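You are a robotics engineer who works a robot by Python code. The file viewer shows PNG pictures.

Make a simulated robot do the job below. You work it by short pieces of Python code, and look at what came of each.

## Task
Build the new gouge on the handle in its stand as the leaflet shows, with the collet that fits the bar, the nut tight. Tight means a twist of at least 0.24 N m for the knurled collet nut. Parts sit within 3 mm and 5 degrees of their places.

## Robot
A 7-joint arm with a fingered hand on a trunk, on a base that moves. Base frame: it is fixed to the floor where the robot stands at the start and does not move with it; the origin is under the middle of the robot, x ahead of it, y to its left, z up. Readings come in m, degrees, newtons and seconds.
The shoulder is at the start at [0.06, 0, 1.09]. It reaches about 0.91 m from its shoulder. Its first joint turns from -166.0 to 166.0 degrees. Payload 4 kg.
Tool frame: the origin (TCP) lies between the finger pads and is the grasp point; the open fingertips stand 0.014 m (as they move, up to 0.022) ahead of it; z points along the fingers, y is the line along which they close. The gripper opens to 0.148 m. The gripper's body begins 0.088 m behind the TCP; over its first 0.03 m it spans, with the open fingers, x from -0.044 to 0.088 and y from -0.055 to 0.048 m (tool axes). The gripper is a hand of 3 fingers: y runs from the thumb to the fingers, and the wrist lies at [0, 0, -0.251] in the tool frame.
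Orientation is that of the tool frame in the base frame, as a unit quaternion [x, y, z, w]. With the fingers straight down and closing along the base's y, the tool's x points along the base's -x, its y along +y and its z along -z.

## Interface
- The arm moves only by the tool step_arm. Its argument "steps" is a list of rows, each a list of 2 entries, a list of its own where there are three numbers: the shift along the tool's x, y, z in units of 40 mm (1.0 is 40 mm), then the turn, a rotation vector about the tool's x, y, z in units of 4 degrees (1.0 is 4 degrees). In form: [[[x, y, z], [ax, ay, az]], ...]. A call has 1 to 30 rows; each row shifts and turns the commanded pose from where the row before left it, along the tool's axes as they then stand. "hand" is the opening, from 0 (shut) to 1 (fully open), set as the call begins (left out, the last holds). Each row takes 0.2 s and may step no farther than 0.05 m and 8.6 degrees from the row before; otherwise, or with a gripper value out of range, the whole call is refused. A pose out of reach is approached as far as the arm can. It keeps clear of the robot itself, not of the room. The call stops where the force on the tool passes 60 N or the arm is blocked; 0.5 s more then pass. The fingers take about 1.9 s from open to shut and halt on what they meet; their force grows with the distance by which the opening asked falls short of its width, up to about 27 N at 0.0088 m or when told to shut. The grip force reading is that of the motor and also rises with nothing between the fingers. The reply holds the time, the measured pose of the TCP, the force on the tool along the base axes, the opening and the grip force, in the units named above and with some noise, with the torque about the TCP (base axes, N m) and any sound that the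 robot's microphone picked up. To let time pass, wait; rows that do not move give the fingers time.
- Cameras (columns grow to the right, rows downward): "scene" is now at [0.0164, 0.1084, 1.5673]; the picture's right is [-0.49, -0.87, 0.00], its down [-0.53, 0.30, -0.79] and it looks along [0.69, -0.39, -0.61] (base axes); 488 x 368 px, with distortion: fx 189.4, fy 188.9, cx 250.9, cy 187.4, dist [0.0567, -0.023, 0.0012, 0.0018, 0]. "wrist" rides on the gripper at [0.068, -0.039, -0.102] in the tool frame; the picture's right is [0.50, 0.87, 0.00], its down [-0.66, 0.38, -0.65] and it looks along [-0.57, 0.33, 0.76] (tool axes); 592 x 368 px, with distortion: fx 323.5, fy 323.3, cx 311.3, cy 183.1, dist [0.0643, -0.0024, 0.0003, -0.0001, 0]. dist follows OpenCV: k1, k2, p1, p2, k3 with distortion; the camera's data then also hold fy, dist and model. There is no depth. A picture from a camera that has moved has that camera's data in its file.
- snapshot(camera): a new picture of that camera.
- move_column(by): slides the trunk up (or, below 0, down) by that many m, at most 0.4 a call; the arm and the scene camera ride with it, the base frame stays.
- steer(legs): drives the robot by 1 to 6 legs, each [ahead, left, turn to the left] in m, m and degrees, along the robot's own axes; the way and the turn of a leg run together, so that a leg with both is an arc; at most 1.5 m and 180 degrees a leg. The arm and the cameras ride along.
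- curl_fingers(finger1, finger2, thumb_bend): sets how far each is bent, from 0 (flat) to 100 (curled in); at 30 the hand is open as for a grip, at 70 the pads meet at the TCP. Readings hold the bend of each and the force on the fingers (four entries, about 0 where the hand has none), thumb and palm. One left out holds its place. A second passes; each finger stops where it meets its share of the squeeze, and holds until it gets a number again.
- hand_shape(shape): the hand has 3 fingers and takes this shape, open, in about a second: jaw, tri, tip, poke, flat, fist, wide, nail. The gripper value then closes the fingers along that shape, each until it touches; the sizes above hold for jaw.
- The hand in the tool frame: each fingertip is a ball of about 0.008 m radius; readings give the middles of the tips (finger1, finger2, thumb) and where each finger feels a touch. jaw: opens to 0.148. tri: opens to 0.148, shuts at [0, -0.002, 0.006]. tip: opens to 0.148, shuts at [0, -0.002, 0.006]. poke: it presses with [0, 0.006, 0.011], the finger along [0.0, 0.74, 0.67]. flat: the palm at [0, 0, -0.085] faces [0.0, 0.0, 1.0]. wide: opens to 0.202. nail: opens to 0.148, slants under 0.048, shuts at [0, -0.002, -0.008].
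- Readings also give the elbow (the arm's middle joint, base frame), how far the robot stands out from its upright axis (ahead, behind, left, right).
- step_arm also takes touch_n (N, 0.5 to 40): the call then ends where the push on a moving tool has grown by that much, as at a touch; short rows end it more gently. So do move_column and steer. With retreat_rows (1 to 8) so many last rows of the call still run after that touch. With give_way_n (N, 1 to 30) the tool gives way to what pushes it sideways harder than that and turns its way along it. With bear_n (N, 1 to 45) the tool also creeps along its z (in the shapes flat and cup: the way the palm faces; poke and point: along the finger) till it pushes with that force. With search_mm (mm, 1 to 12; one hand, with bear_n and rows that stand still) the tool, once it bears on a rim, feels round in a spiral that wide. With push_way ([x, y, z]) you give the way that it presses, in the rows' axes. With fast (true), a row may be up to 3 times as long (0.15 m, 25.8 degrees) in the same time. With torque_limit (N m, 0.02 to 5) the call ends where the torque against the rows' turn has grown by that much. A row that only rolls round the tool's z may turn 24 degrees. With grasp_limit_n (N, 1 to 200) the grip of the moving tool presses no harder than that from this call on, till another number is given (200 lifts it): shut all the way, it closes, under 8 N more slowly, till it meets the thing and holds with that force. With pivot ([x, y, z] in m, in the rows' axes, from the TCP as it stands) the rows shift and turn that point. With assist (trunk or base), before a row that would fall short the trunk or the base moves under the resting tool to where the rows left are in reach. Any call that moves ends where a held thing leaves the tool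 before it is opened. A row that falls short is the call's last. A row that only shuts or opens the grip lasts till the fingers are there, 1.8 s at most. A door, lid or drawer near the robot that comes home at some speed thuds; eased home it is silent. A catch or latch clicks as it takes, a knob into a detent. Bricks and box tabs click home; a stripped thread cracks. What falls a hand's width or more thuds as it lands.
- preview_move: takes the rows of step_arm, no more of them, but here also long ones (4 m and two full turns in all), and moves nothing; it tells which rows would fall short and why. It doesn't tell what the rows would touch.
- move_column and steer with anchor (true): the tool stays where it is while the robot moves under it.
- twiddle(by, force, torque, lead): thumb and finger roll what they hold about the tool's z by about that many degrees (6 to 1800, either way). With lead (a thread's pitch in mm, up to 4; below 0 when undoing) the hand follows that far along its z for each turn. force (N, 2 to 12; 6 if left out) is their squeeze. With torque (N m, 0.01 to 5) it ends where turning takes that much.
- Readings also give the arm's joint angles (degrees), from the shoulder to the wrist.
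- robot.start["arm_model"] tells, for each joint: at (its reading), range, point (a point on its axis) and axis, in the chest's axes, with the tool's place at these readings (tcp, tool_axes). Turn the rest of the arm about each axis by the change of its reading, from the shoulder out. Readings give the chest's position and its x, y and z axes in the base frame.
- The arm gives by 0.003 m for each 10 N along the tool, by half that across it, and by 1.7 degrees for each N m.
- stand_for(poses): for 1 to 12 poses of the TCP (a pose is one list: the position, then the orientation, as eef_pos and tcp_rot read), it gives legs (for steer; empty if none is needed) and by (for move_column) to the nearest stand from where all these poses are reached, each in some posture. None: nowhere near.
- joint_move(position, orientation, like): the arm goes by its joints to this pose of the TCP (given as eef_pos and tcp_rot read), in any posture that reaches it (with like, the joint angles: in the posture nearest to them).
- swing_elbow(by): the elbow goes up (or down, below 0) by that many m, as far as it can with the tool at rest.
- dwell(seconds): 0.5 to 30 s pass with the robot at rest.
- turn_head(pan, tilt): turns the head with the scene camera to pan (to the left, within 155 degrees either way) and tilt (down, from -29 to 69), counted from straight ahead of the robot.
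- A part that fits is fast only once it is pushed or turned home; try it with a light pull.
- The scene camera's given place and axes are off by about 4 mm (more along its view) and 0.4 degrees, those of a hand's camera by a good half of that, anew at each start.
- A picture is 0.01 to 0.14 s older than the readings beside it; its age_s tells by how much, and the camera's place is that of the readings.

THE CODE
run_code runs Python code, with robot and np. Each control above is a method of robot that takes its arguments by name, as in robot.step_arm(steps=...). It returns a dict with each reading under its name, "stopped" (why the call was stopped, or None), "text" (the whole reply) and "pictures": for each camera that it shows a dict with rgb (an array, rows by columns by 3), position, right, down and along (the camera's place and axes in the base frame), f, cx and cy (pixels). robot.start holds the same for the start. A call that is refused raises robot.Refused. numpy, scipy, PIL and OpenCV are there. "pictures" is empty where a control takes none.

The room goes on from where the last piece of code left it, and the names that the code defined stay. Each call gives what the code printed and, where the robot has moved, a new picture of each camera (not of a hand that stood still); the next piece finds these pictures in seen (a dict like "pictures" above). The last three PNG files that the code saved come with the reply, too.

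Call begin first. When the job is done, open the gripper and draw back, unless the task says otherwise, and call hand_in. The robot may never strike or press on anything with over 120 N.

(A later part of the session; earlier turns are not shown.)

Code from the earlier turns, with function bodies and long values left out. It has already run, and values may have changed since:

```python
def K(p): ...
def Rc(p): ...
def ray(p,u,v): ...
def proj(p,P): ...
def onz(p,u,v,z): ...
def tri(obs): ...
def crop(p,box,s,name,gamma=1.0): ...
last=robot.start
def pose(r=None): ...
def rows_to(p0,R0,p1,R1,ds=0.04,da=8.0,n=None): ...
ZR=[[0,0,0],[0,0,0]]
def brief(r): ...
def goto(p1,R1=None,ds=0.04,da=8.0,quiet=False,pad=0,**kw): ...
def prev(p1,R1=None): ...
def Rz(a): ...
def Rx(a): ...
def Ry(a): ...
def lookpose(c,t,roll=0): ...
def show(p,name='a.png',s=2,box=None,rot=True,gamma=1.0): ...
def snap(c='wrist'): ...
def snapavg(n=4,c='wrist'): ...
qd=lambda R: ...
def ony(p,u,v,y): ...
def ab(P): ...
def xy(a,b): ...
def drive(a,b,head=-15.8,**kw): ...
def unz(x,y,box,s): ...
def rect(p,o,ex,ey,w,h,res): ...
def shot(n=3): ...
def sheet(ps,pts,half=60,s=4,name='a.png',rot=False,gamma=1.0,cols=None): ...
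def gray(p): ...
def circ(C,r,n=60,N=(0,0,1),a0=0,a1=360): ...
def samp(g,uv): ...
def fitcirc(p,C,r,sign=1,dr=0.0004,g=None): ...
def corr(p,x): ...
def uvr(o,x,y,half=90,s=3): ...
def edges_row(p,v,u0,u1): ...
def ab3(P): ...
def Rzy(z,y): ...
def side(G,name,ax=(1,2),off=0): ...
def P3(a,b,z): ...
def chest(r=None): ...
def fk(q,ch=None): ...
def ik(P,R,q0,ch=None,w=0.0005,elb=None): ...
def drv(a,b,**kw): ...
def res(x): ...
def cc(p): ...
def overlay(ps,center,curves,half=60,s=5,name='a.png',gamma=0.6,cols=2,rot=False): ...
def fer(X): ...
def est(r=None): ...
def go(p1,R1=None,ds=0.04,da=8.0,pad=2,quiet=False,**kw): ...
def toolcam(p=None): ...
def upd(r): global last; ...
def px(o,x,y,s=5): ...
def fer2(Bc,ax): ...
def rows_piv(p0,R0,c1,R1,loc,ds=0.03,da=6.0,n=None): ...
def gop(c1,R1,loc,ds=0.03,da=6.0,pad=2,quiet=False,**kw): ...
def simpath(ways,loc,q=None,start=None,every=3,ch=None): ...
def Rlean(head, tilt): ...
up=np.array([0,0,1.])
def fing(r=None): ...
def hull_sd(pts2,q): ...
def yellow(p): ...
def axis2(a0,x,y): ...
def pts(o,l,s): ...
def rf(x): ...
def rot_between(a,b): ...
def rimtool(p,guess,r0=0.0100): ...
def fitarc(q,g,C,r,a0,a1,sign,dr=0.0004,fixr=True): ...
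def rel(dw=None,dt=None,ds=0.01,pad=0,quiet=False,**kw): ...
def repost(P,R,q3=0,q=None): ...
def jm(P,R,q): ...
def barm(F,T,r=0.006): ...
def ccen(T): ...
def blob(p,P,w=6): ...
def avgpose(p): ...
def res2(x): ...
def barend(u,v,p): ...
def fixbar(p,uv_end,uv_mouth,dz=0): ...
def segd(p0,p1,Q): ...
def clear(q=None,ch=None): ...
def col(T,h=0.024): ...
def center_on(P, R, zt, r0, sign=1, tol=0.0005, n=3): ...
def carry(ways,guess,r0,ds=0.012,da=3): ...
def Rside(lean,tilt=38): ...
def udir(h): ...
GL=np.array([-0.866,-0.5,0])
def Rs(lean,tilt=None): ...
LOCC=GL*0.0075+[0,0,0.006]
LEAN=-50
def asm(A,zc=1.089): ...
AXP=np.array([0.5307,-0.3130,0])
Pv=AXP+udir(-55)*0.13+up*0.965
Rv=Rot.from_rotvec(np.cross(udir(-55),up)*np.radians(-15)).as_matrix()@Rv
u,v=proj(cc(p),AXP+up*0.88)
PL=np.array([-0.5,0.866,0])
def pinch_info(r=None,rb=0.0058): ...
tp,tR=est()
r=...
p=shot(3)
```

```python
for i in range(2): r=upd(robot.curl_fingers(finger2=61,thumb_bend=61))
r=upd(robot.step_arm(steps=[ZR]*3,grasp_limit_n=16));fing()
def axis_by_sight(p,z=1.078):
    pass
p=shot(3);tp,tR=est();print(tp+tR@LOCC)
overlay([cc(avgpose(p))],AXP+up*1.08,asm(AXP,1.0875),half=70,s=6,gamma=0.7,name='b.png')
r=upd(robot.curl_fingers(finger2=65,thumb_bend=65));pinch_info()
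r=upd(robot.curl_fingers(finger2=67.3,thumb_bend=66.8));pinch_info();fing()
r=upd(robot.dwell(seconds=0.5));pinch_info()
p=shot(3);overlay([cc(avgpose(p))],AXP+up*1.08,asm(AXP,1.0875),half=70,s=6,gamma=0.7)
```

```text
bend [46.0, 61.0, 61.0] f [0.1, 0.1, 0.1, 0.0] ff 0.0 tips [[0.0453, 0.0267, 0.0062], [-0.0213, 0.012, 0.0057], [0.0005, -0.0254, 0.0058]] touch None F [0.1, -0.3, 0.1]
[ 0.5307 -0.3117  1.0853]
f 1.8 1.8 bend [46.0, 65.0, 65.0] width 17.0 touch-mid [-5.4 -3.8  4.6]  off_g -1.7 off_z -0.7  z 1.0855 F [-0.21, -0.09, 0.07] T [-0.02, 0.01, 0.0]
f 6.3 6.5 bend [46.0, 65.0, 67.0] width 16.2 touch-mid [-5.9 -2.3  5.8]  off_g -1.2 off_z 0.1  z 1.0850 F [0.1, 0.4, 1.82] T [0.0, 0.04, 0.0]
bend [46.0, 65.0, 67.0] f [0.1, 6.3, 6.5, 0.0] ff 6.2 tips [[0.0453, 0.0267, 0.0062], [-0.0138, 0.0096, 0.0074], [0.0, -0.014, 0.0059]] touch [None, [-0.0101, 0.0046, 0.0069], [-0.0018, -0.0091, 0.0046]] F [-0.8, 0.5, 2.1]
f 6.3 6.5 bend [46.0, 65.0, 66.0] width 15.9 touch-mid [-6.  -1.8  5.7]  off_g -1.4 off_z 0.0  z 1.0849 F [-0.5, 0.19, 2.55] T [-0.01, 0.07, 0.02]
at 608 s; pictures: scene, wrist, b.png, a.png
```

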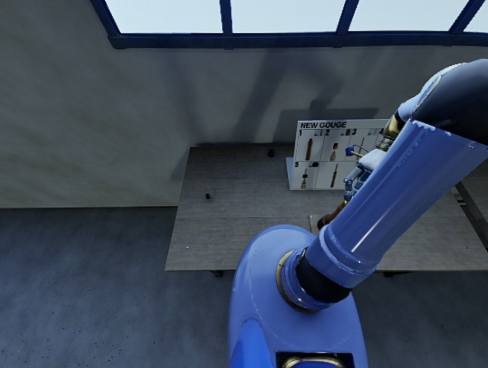

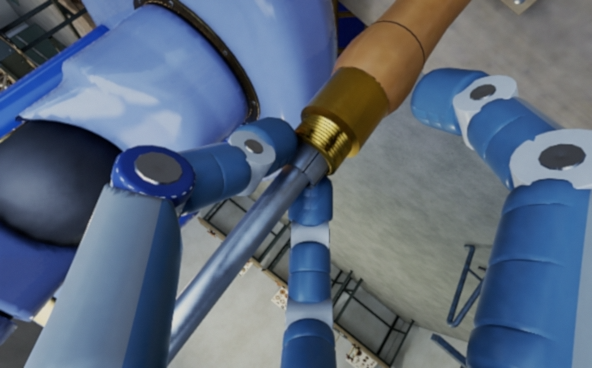

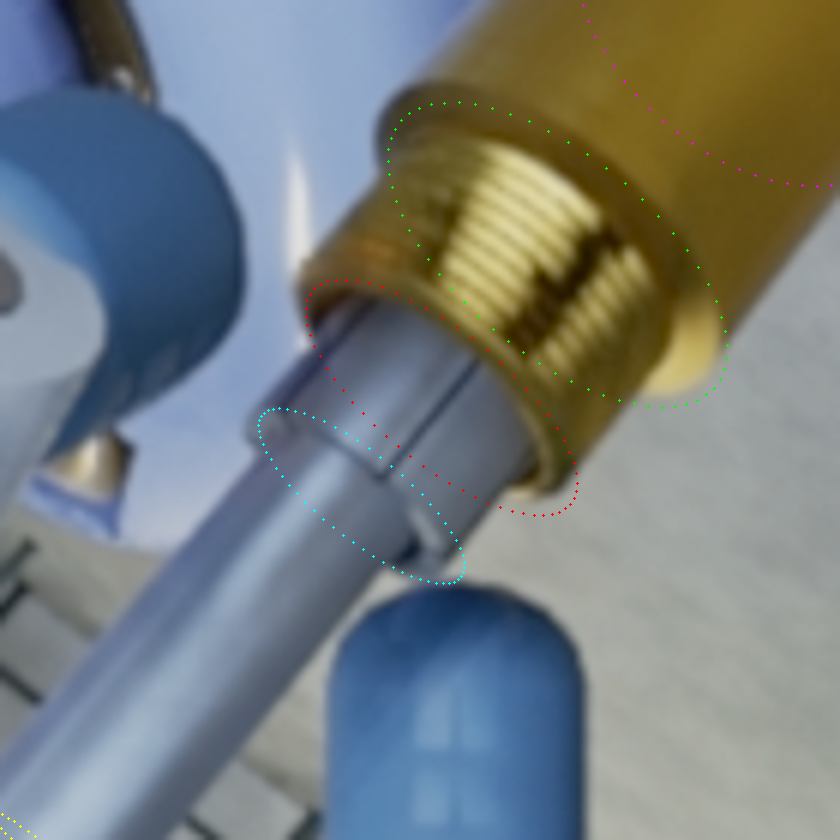

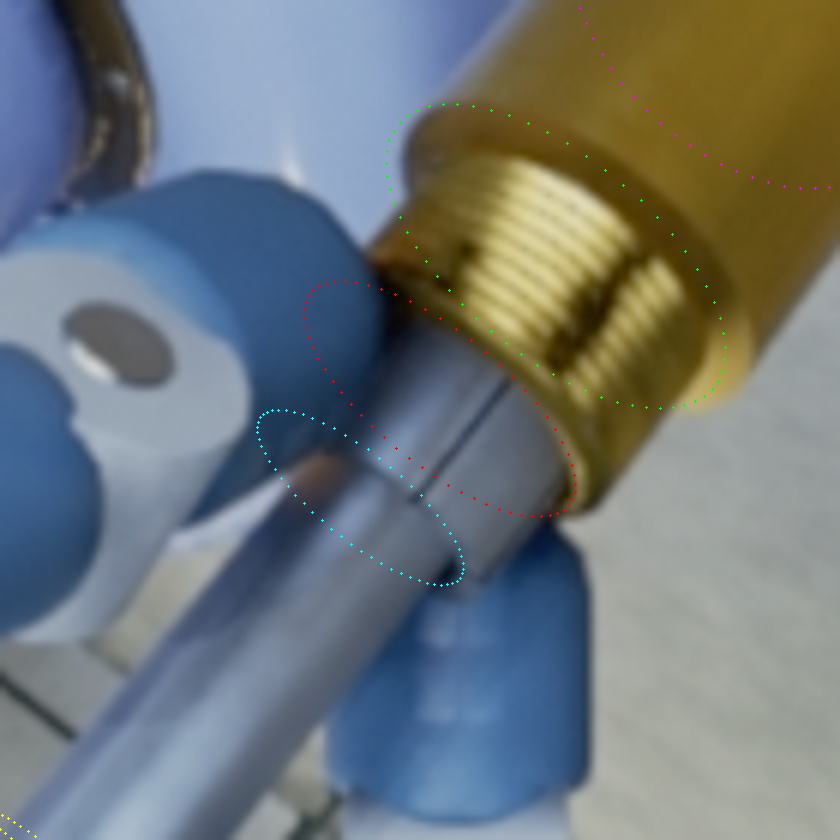

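```python
for i in range(6):
    r=rel(dw=[0,0,-0.001],ds=0.001,pad=3,quiet=True);pinch_info()
    if (r.get('mean force') or r['ft_force'])[2]>7 or r['stopped']:break
p=shot(3);overlay([cc(avgpose(p))],AXP+up*1.08,asm(AXP,1.0875),half=70,s=6,gamma=0.7)
```

```text
f 6.4 6.4 bend [46.0, 65.0, 66.0] width 16.2 touch-mid [-6.  -1.6  5.9]  off_g -1.3 off_z -0.1  z 1.0844 F [-0.07, 0.6, 3.41] T [-0.01, 0.02, -0.01]
f 6.5 6.6 bend [46.0, 65.0, 66.0] width 16.3 touch-mid [-5.9 -2.   6.1]  off_g -1.1 off_z -0.3  z 1.0841 F [0.05, 0.01, 4.24] T [-0.04, 0.06, 0.0]
f 6.7 6.8 bend [46.0, 65.0, 66.0] width 16.6 touch-mid [-6.3 -2.   5.6]  off_g -1.1 off_z 0.3  z 1.0846 F [0.1, 0.35, 5.73] T [0.01, 0.08, -0.02]
f 3.2 2.3 bend [46.0, 67.0, 66.0] width 18.5 touch-mid [-4.2 -3.3  7.5]  off_g -0.9 off_z -3.2  z 1.0794 F [-0.1, 0.28, 4.35] T [0.0, 0.0, -0.03]
f 0.2 0.1 bend [46.0, 66.0, 67.0] F [-0.54, 0.4, 4.75] T [0.02, -0.03, -0.01]
f 0.7 1.0 bend [46.0, 67.0, 66.0] width 15.4 touch-mid [-2.  -1.6  3.7]  off_g -4.5 off_z -1.1  z 1.0781 F [-0.51, 0.47, 0.52] T [0.02, -0.04, 0.0]
at 614 s; pictures: scene, wrist, a.png
```

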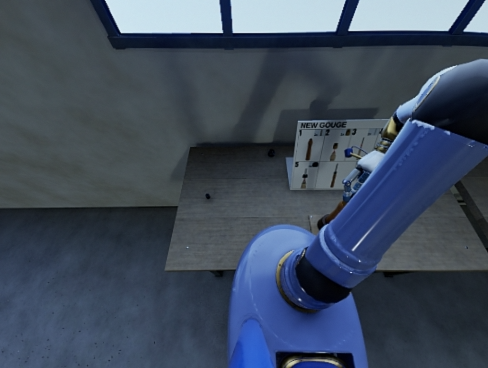

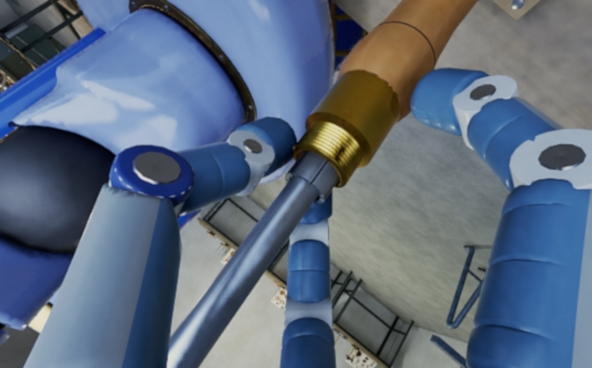

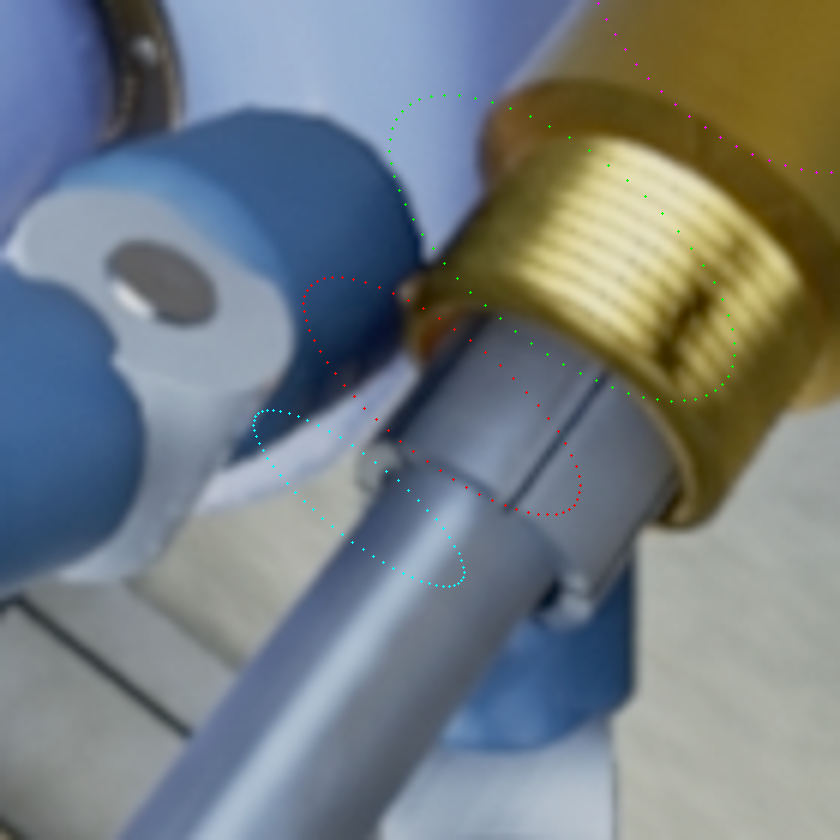

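```python
r=rel(dw=udir(LEAN)*0.002+up*0.003,ds=0.001,pad=1,quiet=True)
for i in range(3): r=upd(robot.curl_fingers(finger2=55,thumb_bend=55))
for i in range(2): r=upd(robot.curl_fingers(finger1=35))
fing()
LOCFe=GL*0.012+[0,0,0.006]
r=gop(AXP+up*1.060,Rs(LEAN),LOCFe,ds=0.004,pad=3,touch_n=3)
p=shot(3);tp,tR=est();print(tp+tR@LOCFe)
overlay([cc(avgpose(p))],AXP+up*1.07,asm(AXP,1.0875),half=90,s=5,gamma=0.7)
```

```text
!! stopped in row 2: the held thing left the tool; the commanded pose is now the measured one ['stopped in row 2: the held thing left the tool; the commanded pose is now the measured one']
bend [35.0, 55.0, 55.0] f [0.0, 0.0, 0.0, 0.1] ff 0.1 tips [[0.0633, 0.0358, 0.0058], [-0.0307, 0.0179, 0.0062], [0.0001, -0.0361, 0.0055]] touch None F [-0.3, -0.1, 0.4]
t 624.1 pos [ 0.538  -0.3236  1.0567] z [-0.431  0.509 -0.745] y [-0.425 -0.843 -0.33 ] F [0.1, 0.1, 0.1] T [0.01, -0.02, 0.05] open 0.0808 ff 0.1 [0.0, 0.0, 0.0, 0.0, 0.0, 0.0] stop None
[ 0.5303 -0.3135  1.0597]
at 624 s; pictures: scene, wrist, a.png
```

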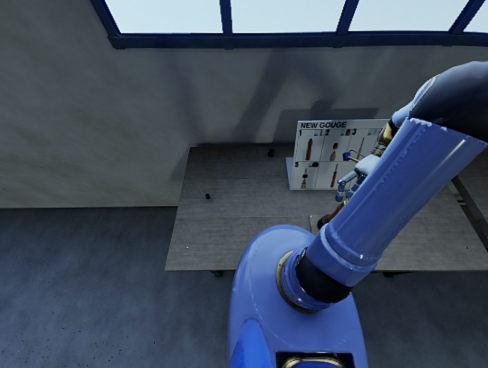

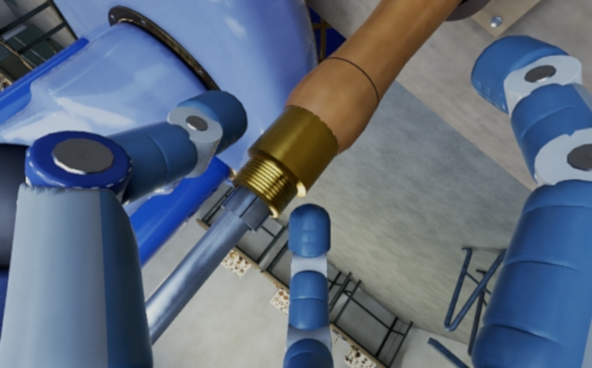

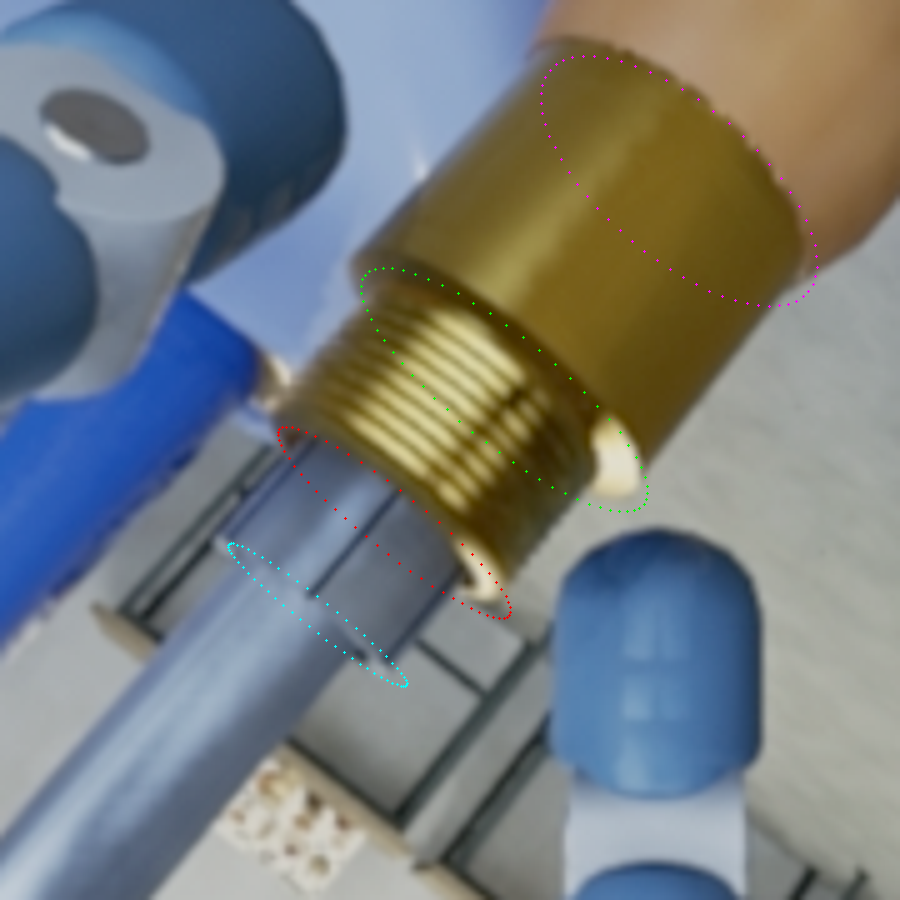

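```python
def taxis(r=None):
    r=r or last;tp,tR=pose(r);F=np.array(r.get('mean force') or r['ft_force']);return (np.array(r['wrist_torque'])+np.cross(tp-AXP,F))[2]
def tmean(n=4):
    rs=[upd(robot.dwell(seconds=0.5)) for i in range(n)]
    return np.mean([taxis(r) for r in rs]),np.mean([r['mean force'] for r in rs],0)
def orbit_rows(deg,dz=0,step=4.0,center=None):
    tp,tR=est();c=AXP+up*tp[2] if center is None else center;loc=tR.T@(c-tp)
    rows,_=rows_piv(tp,tR,c+up*dz,Rz(deg)@tR,loc,da=step);return rows
r=rel(dw=-udir(LEAN)*0.0005-up*0.006,ds=0.002,pad=4,quiet=True)
for b in(60,61.2,62.8):
    r=upd(robot.curl_fingers(finger2=b,thumb_bend=b-0.3));pinch_info()
ims=[shot(2)];print(tmean())
for i in range(3):
    r=upd(robot.step_arm(steps=orbit_rows(-5,step=1.0)+[ZR]*2));pinch_info();print(tmean());ims.append(shot(2))
sheet(ims,[(290,170)]*4,half=90,s=3,gamma=0.7)
```

```text
f 0.1 0.0 bend [35.0, 60.0, 59.0] F [0.11, -0.08, -0.02] T [-0.01, -0.01, 0.03]
f 1.1 1.5 bend [35.0, 61.0, 60.0] width 29.9 touch-mid [-11.1  -7.2   6.2]  off_g -0.1 off_z 0.1  z 1.0561 F [0.12, 0.32, 0.24] T [0.0, 0.02, -0.01]
f 9.1 9.3 bend [35.0, 60.0, 62.0] width 29.2 touch-mid [-10.2  -2.7   5.4]  off_g -0.8 off_z 0.7  z 1.0563 F [-0.06, 0.13, 2.65] T [0.04, 0.08, 0.04]
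(np.float64(0.03385700000000002), array([-0.01  ,  0.2025,  2.5525]))
f 8.9 9.0 bend [35.0, 60.0, 62.0] width 29.7 touch-mid [-10.8  -2.8   5.6]  off_g -0.2 off_z 0.9  z 1.0547 F [0.16, 0.41, 1.67] T [-0.03, 0.04, 0.05]
(np.float64(0.031876500000000016), array([-0.2725, -0.01  ,  1.775 ]))
f 8.9 9.2 bend [35.0, 60.0, 62.0] width 30.6 touch-mid [-10.   -2.8   5.4]  off_g -0.8 off_z 0.6  z 1.0542 F [-0.48, 0.45, 3.07] T [0.01, 0.05, 0.01]
(np.float64(0.03785825000000002), array([-0.115 ,  0.2025,  1.9   ]))
f 9.0 9.1 bend [35.0, 60.0, 62.0] width 31.1 touch-mid [-10.4  -3.4   5.5]  off_g -0.3 off_z 0.9  z 1.0531 F [-0.11, 0.34, 3.9] T [0.01, 0.07, 0.08]
(np.float64(0.04424850000000001), array([0.145 , 0.4375, 3.99  ]))
origin 200 80
origin 200 80
origin 200 80
origin 200 80
at 642 s; pictures: scene, wrist, a.png
```

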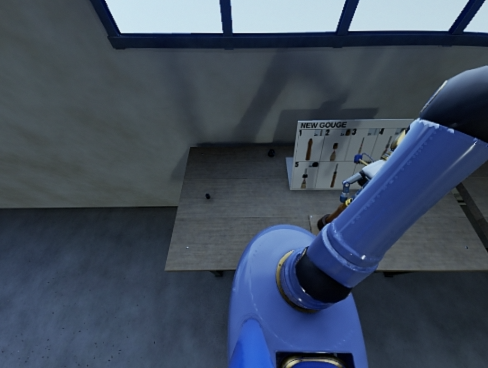

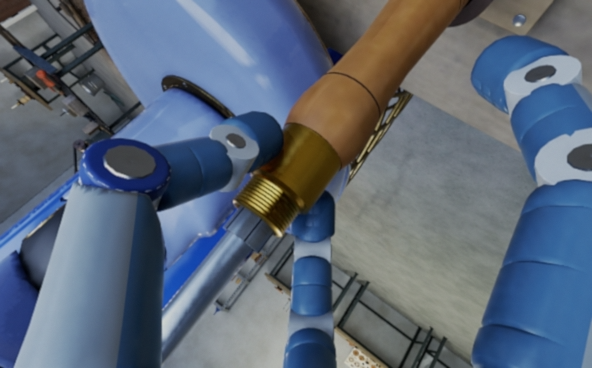

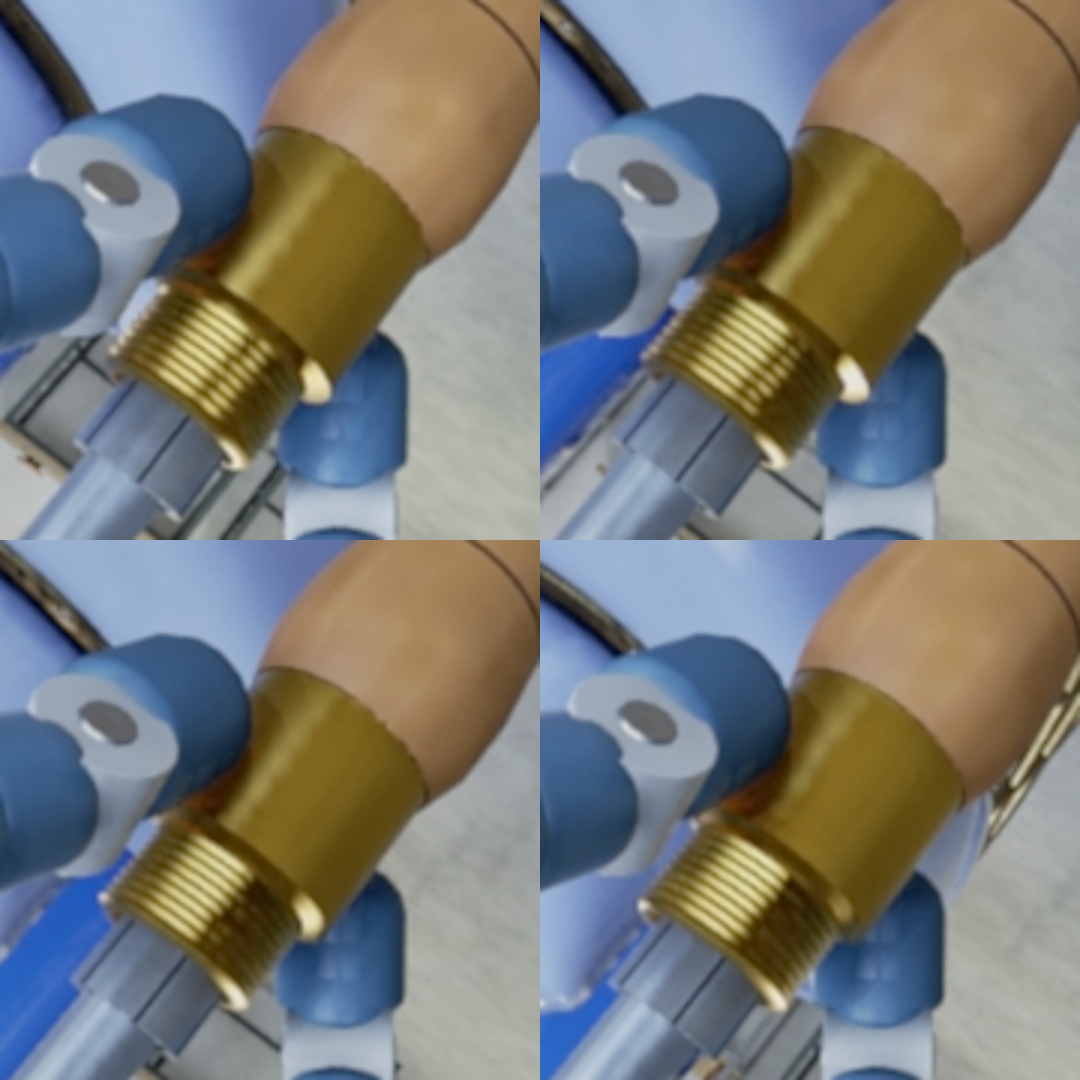

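```python
tot=-15
for i in range(5):
    r=upd(robot.step_arm(steps=orbit_rows(-12,step=1.5)+[ZR]*2,torque_limit=0.15));pinch_info();t=tmean(2);print(t);ims.append(shot(2))
    tp,tR=est();print('lean',np.degrees(np.arctan2(-tR[1,2],-tR[0,2])))
    if r['stopped'] or t[0]>0.12 or r['finger_force']<4:break
sheet(ims[-4:],[(290,170)]*4,half=90,s=3,gamma=0.7)
```

```text
f 8.4 9.0 bend [35.0, 60.0, 62.0] width 30.2 touch-mid [-10.4  -2.7   5.5]  off_g -0.6 off_z 0.7  z 1.0552 F [0.71, 0.66, 0.86] T [0.02, 0.06, 0.06]
(np.float64(0.07591750000000001), array([0.735, 0.485, 1.   ]))
lean -76.4133308283917
f 8.6 8.8 bend [35.0, 60.0, 62.0] width 30.2 touch-mid [-10.6  -2.    5.8]  off_g -0.5 off_z 0.3  z 1.0550 F [-0.06, 0.46, 3.1] T [0.03, -0.01, 0.06]
(np.float64(0.0272895), array([0.23 , 0.365, 1.99 ]))
lean -88.36043890346771
f 8.4 8.6 bend [35.0, 60.0, 62.0] width 31.4 touch-mid [-9.8 -2.1  6. ]  off_g -0.8 off_z -0.1  z 1.0534 F [0.54, 0.23, 0.91] T [0.03, -0.01, 0.06]
(np.float64(0.0397225), array([0.49, 0.24, 0.7 ]))
lean -100.50965209028236
f 8.4 8.6 bend [35.0, 60.0, 62.0] width 30.7 touch-mid [-10.9  -2.4   5.7]  off_g -0.2 off_z 0.8  z 1.0549 F [-0.04, 0.3, 1.22] T [0.03, -0.03, 0.07]
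(np.float64(0.052661000000000006), array([ 0.225, -0.02 ,  1.015]))
lean -112.51223688879072
f 8.3 8.5 bend [35.0, 60.0, 62.0] width 31.0 touch-mid [-11.   -2.4   5.6]  off_g -0.3 off_z 0.9  z 1.0539 F [0.7, 0.19, 0.69] T [0.01, 0.04, 0.04]
(np.float64(0.05306749999999999), array([ 0.195, -0.135,  0.92 ]))
lean -124.64275821210907
origin 200 80
origin 200 80
origin 200 80
origin 200 80
at 658 s; pictures: scene, wrist, a.png
```

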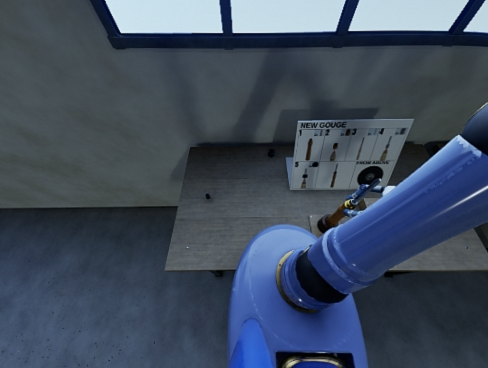

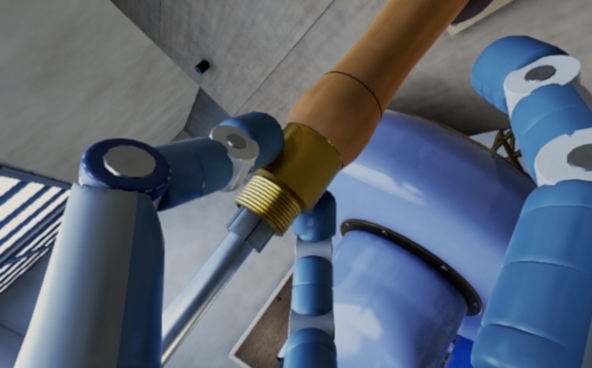

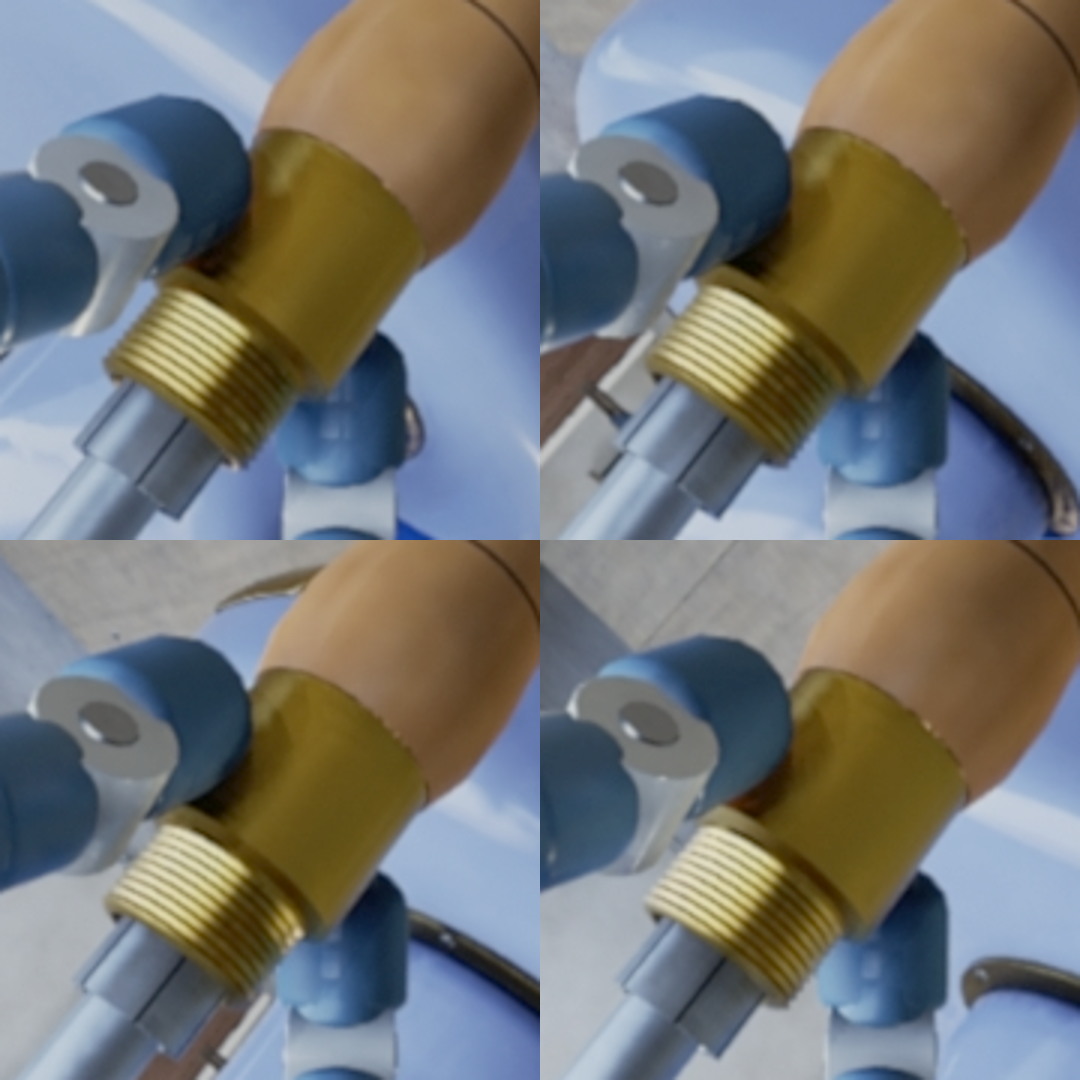

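```python
def lean_now():
    tp,tR=pose();return np.degrees(np.arctan2(-tR[1,2],-tR[0,2]))
def frames():
    tp,tR=pose();l=lean_now();return udir(l),tR@PL
u_,pl=frames();print(u_,pl)
P_start=est()[0]
for i in range(14):
    r=rel(dw=-pl*0.0015,ds=0.0015,pad=3,quiet=True);F=np.array(r['mean force']);print(round((est()[0]-P_start)@(-pl)*1000,1),'Fside',round(F@pl,2),'Fu',round(F@u_,2),end=' ');pinch_info()
    if F@pl>4 or r['stopped']:break
p=shot(2)
```

```text
[-0.5673 -0.8235  0.    ] [-0.82    0.5723  0.0056]
2.5 Fside -0.01 Fu -0.03 f 8.3 8.3 bend [35.0, 60.0, 62.0] width 30.8 touch-mid [-11.2  -2.5   5.4]  off_g -0.2 off_z 1.2  z 1.0546 F [0.03, 0.02, 0.27] T [0.04, 0.02, 0.02]
3.1 Fside -0.28 Fu 0.25 f 8.3 8.4 bend [35.0, 60.0, 62.0] width 29.8 touch-mid [-11.   -2.5   5.8]  off_g -0.1 off_z 0.8  z 1.0544 F [0.09, -0.36, 0.65] T [0.02, 0.0, 0.04]
4.7 Fside -0.19 Fu 0.19 f 8.5 8.4 bend [35.0, 60.0, 62.0] width 31.6 touch-mid [-10.8  -1.8   5.8]  off_g -0.5 off_z 0.5  z 1.0546 F [0.05, -0.26, -0.26] T [0.06, 0.06, 0.03]
5.5 Fside 0.1 Fu 0.0 f 8.7 8.4 bend [35.0, 60.0, 62.0] width 30.8 touch-mid [-10.1  -2.    5.2]  off_g -1.2 off_z 0.6  z 1.0536 F [-0.08, 0.05, 0.37] T [0.02, 0.05, 0.02]
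8.6 Fside 0.23 Fu -0.08 f 8.7 8.4 bend [35.0, 60.0, 62.0] width 31.9 touch-mid [-10.8  -1.7   5.2]  off_g -0.5 off_z 0.3  z 1.0554 F [-0.15, 0.2, -1.27] T [-0.03, 0.07, -0.03]
9.6 Fside 0.57 Fu -0.06 f 8.9 8.4 bend [35.0, 60.0, 62.0] width 30.1 touch-mid [-11.3  -1.7   5.9]  off_g 0.4 off_z -0.1  z 1.0544 F [-0.44, 0.37, 0.21] T [0.05, 0.04, 0.07]
10.8 Fside 0.42 Fu 0.02 f 8.9 8.5 bend [35.0, 60.0, 62.0] width 30.3 touch-mid [-10.8  -2.9   5.8]  off_g 0.5 off_z -0.0  z 1.0546 F [-0.36, 0.22, 0.35] T [0.03, 0.05, 0.03]
12.8 Fside 0.46 Fu 0.01 f 9.0 8.7 bend [35.0, 59.0, 62.0] width 31.0 touch-mid [-11.5  -2.6   5.8]  off_g 0.8 off_z 0.3  z 1.0547 F [-0.38, 0.25, 0.43] T [0.02, 0.04, 0.02]
13.5 Fside 0.97 Fu -0.29 f 9.2 8.1 bend [35.0, 59.0, 62.0] width 30.7 touch-mid [-11.3  -1.7   6.3]  off_g 0.7 off_z -0.6  z 1.0545 F [-0.63, 0.79, -0.28] T [0.07, 0.04, 0.03]
15.4 Fside 0.72 Fu 0.16 f 9.1 8.6 bend [35.0, 59.0, 63.0] width 30.2 touch-mid [-11.4  -1.2   5.9]  off_g -0.4 off_z -0.8  z 1.0546 F [-0.69, 0.28, -0.43] T [0.07, 0.07, 0.01]
16.3 Fside 1.09 Fu -0.11 f 9.3 8.5 bend [35.0, 59.0, 63.0] width 29.9 touch-mid [-12.   -2.5   6.2]  off_g 0.6 off_z -0.3  z 1.0542 F [-0.83, 0.71, -0.07] T [0.01, 0.04, 0.01]
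18.1 Fside 0.74 Fu 0.23 f 9.3 8.5 bend [35.0, 59.0, 63.0] width 29.3 touch-mid [-11.4  -2.3   6.4]  off_g 0.2 off_z -0.7  z 1.0539 F [-0.74, 0.23, -0.51] T [0.03, 0.09, 0.03]
19.2 Fside 0.76 Fu -0.2 f 9.2 8.7 bend [35.0, 59.0, 63.0] width 30.7 touch-mid [-11.2  -2.4   6.3]  off_g 0.1 off_z -0.7  z 1.0557 F [-0.51, 0.6, -0.92] T [0.04, 0.07, -0.01]
21.9 Fside 1.96 Fu -0.28 f 9.7 7.9 bend [35.0, 59.0, 63.0] width 30.4 touch-mid [-12.1  -1.7   6. ]  off_g 0.5 off_z 0.4  z 1.0548 F [-1.46, 1.35, -1.12] T [0.05, 0.1, 0.04]
at 671 s; pictures: scene, wrist
```

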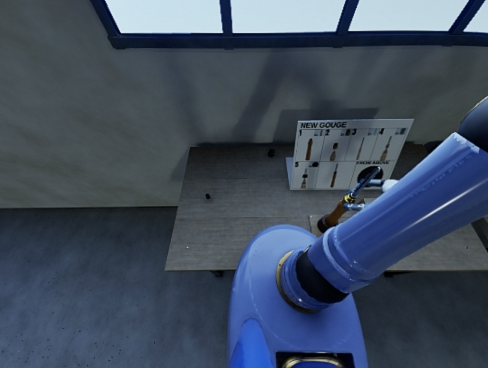

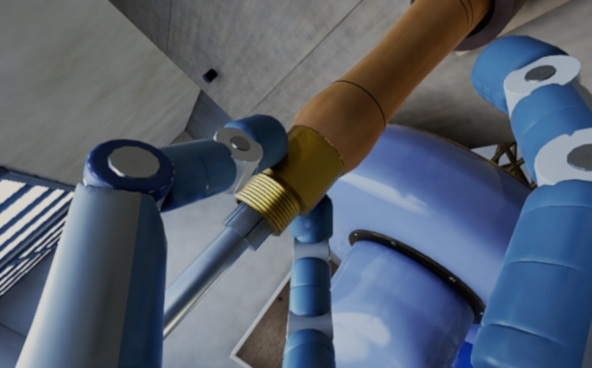

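```python
for i in range(5):
    r=rel(dw=-pl*0.001,ds=0.001,pad=3,quiet=True);F=np.array(r['mean force']);print(round((est()[0]-P_start)@(-pl)*1000,1),'Fside',round(F@pl,2),'Fu',round(F@u_,2),end=' ');pinch_info()
    if F@pl>3.5 or r['stopped']:break
def pinch_center(r=None):
    r=r or last;tp,tR=pose(r);t=r['touch'];return tp+tR@((np.array(t[1])+np.array(t[2]))/2)
def tpinch(n=4):
    o=[];Fs=[]
    for i in range(n):
        r=upd(robot.dwell(seconds=0.5));tp,tR=pose(r);F=np.array(r['mean force']);o.append((np.array(r['wrist_torque'])+np.cross(tp-pinch_center(r),F)));Fs.append(F)
    return np.mean(o,0).round(3),np.mean(Fs,0).round(2)
print(tpinch());ims=[shot(2)]
for i in range(3):
    r=upd(robot.step_arm(steps=orbit_rows(5,step=1.0,center=pinch_center())+[ZR]*2,torque_limit=0.25));pinch_info();t=tpinch();print(t);ims.append(shot(2))
    if r['stopped'] or abs(t[0][2])>0.22:break
sheet(ims,[(290,170)]*4,half=90,s=3,gamma=0.7)
```

```text
21.7 Fside 2.68 Fu -0.36 f 9.9 7.1 bend [35.0, 59.0, 63.0] width 30.9 touch-mid [-12.2  -1.4   6.4]  off_g 0.2 off_z -0.1  z 1.0545 F [-2.0, 1.82, -0.22] T [0.05, 0.08, 0.05]
23.0 Fside 3.89 Fu -0.87 f 10.2 6.3 bend [35.0, 58.0, 63.0] width 30.9 touch-mid [-12.   -1.1   5.6]  off_g -0.6 off_z 0.2  z 1.0546 F [-2.7, 2.92, 0.04] T [0.05, 0.05, 0.08]
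(array([0.074, 0.073, 0.001]), array([-2.55,  3.02,  0.01]))
f 9.8 7.6 bend [35.0, 58.0, 63.0] width 30.4 touch-mid [-12.7  -1.    5.9]  off_g 0.3 off_z -0.1  z 1.0550 F [-1.71, 1.6, 0.01] T [0.02, 0.03, 0.04]
(array([ 0.054,  0.038, -0.027]), array([-1.63,  1.86, -0.03]))
f 9.7 8.3 bend [35.0, 57.0, 63.0] width 30.4 touch-mid [-13.1  -0.4   5.6]  off_g 0.4 off_z -0.3  z 1.0546 F [-1.55, 1.18, -1.79] T [-0.06, 0.01, -0.04]
(array([ 0.007,  0.055, -0.057]), array([-1.11,  1.26, -1.62]))
f 10.0 7.5 bend [35.0, 57.0, 63.0] width 30.0 touch-mid [-13.4   0.2   5.2]  off_g 0.0 off_z 0.6  z 1.0561 F [-2.18, 1.47, -0.18] T [0.04, 0.06, -0.03]
(array([ 0.007,  0.043, -0.024]), array([-2.07,  1.35, -0.12]))
origin 200 80
origin 200 80
origin 200 80
origin 200 80
at 685 s; pictures: scene, wrist, a.png
```

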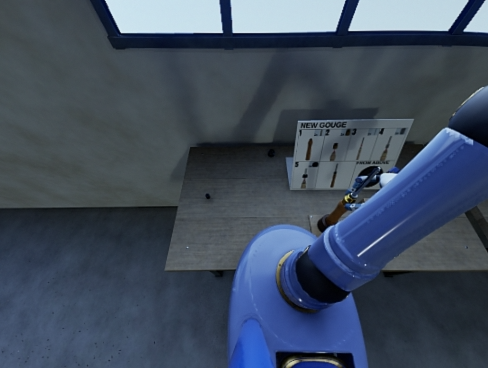

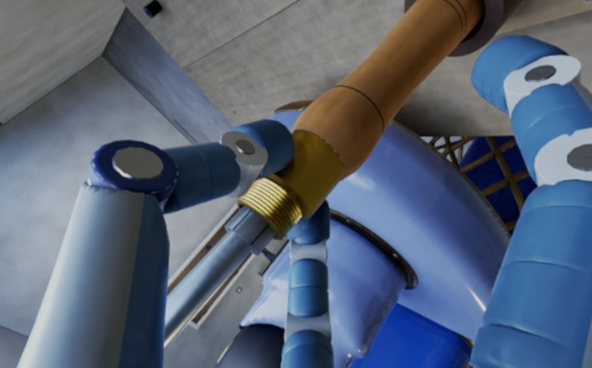

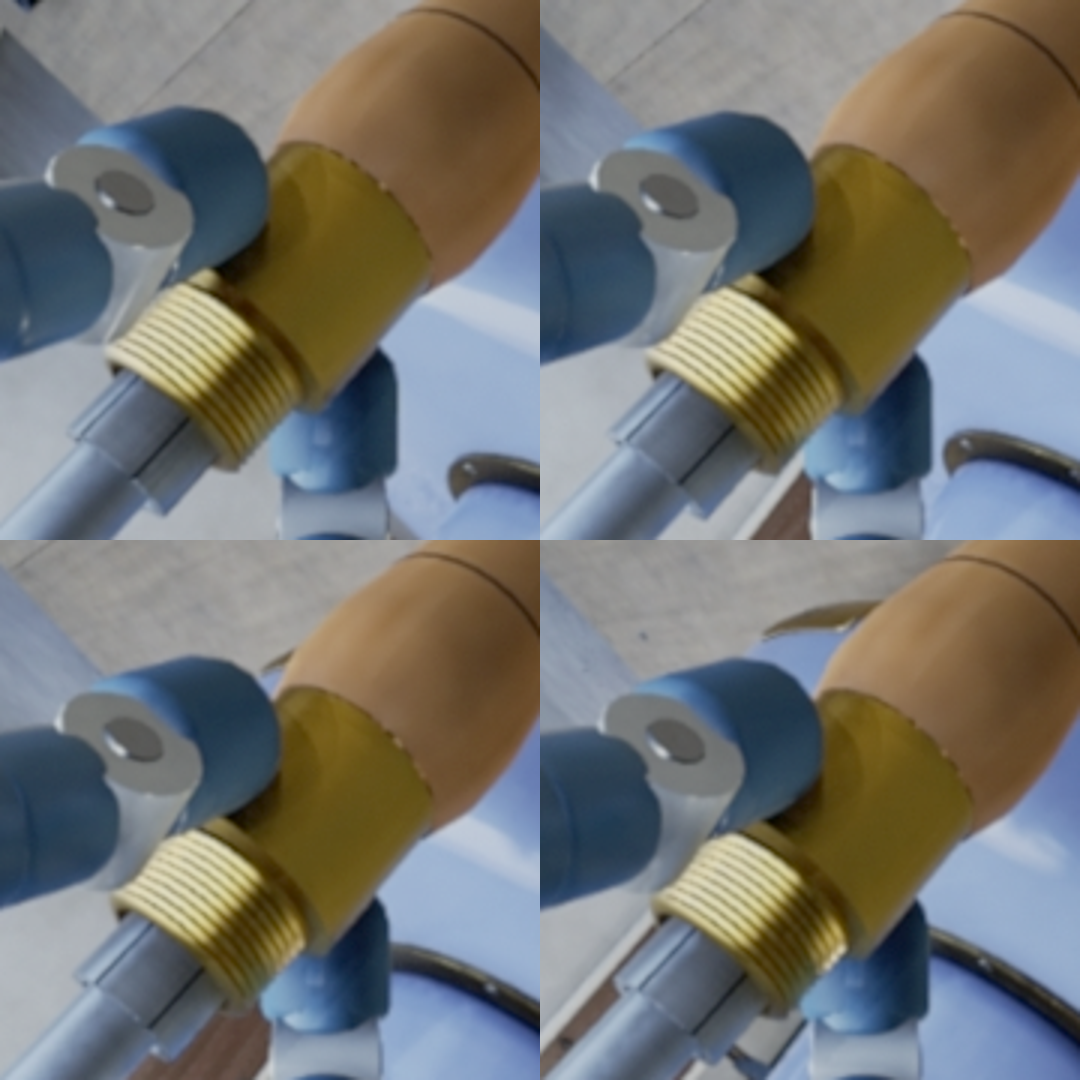

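```python
pc=pinch_center();d=AXP-pc;d[2]=0;print(d)
r=rel(dw=d,ds=0.002,pad=3,quiet=True);pinch_info()
r=upd(robot.step_arm(steps=orbit_rows(-50-lean_now(),step=2.0)+[ZR]*2));pinch_info();print(lean_now())
for i in range(2): r=upd(robot.curl_fingers(finger2=57,thumb_bend=57))
r=upd(robot.step_arm(steps=[ZR]*3,grasp_limit_n=200));fing()
r=gop(AXP-udir(LEAN)*0.0005+up*1.054,Rs(LEAN),LOCFe,ds=0.004,pad=3,quiet=True)
p=shot(3);overlay([cc(avgpose(p))],AXP+up*1.07,asm(AXP,1.0875),half=90,s=5,gamma=0.7)
for b in(60.5,62,63,64,65,66):
    r=upd(robot.curl_fingers(finger2=b+0.3,thumb_bend=b-0.3));pinch_info();print('   ',r['fingertips'][1:],r['finger_force'])
    if not r.get('touch'):continue
    if r['finger_force']>20:break
```

```text
[-0.0131  0.0086  0.    ]
f 8.2 8.2 bend [35.0, 58.0, 63.0] width 30.2 touch-mid [-12.6  -0.6   6.2]  off_g 0.9 off_z -0.0  z 1.0543 F [0.44, 0.41, -0.46] T [-0.03, 0.01, -0.01]
Traceback (most recent call last):
  File "code112", line 4, in <module>
    r=upd(robot.step_arm(steps=orbit_rows(-50-lean_now(),step=2.0)+[ZR]*2));pinch_info();print(lean_now())
          ~~~~~~~~~~~~~~^^^^^^^^^^^^^^^^^^^^^^^^^^^^^^^^^^^^^^^^^^^^^^^^^^
Refused: the rows must be a list of 1 to 30 entries
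at 688 s; pictures: scene, wrist
```

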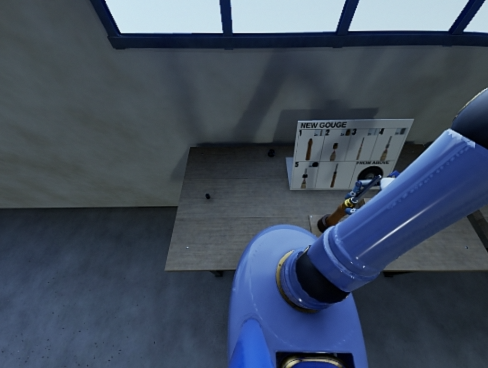

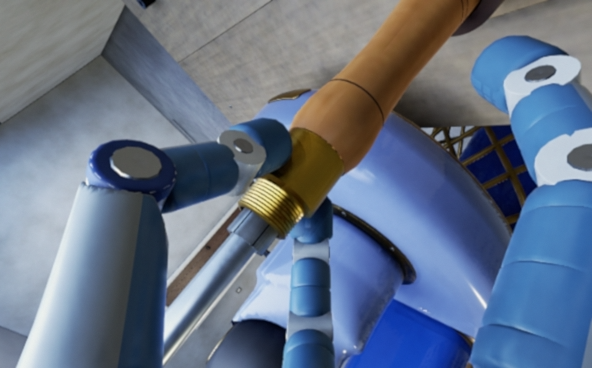

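```python
def run(rows,**kw):
    while rows:
        r=upd(robot.step_arm(steps=rows[:30],**kw));rows=rows[30:]
        if r['stopped']:break
    return r
r=run(orbit_rows(-50-lean_now(),step=2.5)+[ZR]*2);pinch_info();print(lean_now())
for i in range(2): r=upd(robot.curl_fingers(finger2=57,thumb_bend=57))
r=upd(robot.step_arm(steps=[ZR]*3,grasp_limit_n=200));fing()
r=gop(AXP-udir(LEAN)*0.0005+up*1.054,Rs(LEAN),LOCFe,ds=0.004,pad=3,quiet=True)
p=shot(3);overlay([cc(avgpose(p))],AXP+up*1.07,asm(AXP,1.0875),half=90,s=5,gamma=0.7)
for b in(60.5,62,63,64,65,66):
    r=upd(robot.curl_fingers(finger2=b+0.3,thumb_bend=b-0.3));pinch_info();print('   ',r['fingertips'][1:],r['finger_force'])
    if r['finger_force']>20:break
```

```text
f 8.4 8.5 bend [35.0, 58.0, 63.0] width 29.2 touch-mid [-11.5  -0.5   5.5]  off_g -0.8 off_z -0.6  z 1.0531 F [0.0, 0.49, 0.35] T [-0.02, 0.0, -0.05]
-50.21052817860761
bend [35.0, 56.0, 56.0] f [0.1, 0.0, 0.1, 0.0] ff 0.1 tips [[0.0633, 0.0358, 0.0058], [-0.0284, 0.0166, 0.0068], [-0.0003, -0.0343, 0.0057]] touch None F [0.3, 0.0, -0.2]
f 0.0 0.3 bend [35.0, 60.0, 60.0] F [0.26, -0.04, -0.06] T [0.02, -0.01, 0.02]
    [[-0.0238, 0.0127, 0.0053], [0.0002, -0.0268, 0.0056]] 0.3
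f 5.0 5.0 bend [35.0, 62.0, 61.0] width 30.2 touch-mid [-8.6 -5.6  5.7]  off_g -1.5 off_z -0.3  z 1.0537 F [0.04, 0.24, 1.0] T [0.0, 0.02, 0.0]
    [[-0.02, 0.0132, 0.0065], [0.0, -0.0244, 0.0065]] 5.1
f 8.7 9.2 bend [35.0, 61.0, 63.0] width 31.2 touch-mid [-9.8 -5.9  7.3]  off_g 0.3 off_z -0.0  z 1.0545 F [0.44, 0.32, 2.32] T [0.03, 0.04, 0.01]
    [[-0.0198, 0.0121, 0.0077], [0.0001, -0.0229, 0.0065]] 8.9
f 12.3 12.7 bend [35.0, 61.0, 63.0] width 31.7 touch-mid [-9.  -4.8  6.7]  off_g -0.8 off_z -0.7  z 1.0539 F [-0.1, 0.29, 2.77] T [0.06, 0.04, -0.04]
    [[-0.0203, 0.0129, 0.007], [0.0001, -0.0229, 0.0065]] 12.7
f 12.0 12.6 bend [35.0, 59.0, 65.0] width 29.8 touch-mid [-10.2  -2.1   7.4]  off_g -0.2 off_z 0.3  z 1.0538 F [0.25, 0.34, 4.57] T [0.06, 0.07, 0.09]
    [[-0.0205, 0.0141, 0.0092], [0.0006, -0.019, 0.0064]] 12.1
f 11.5 13.7 bend [35.0, 59.0, 66.0] width 30.9 touch-mid [-10.5  -0.2   7.3]  off_g 0.1 off_z -0.3  z 1.0540 F [0.04, 0.5, 5.22] T [0.05, 0.07, 0.02]
    [[-0.0213, 0.0172, 0.0083], [-0.0002, -0.0174, 0.0057]] 12.6
at 703 s; pictures: scene, wrist, a.png
```

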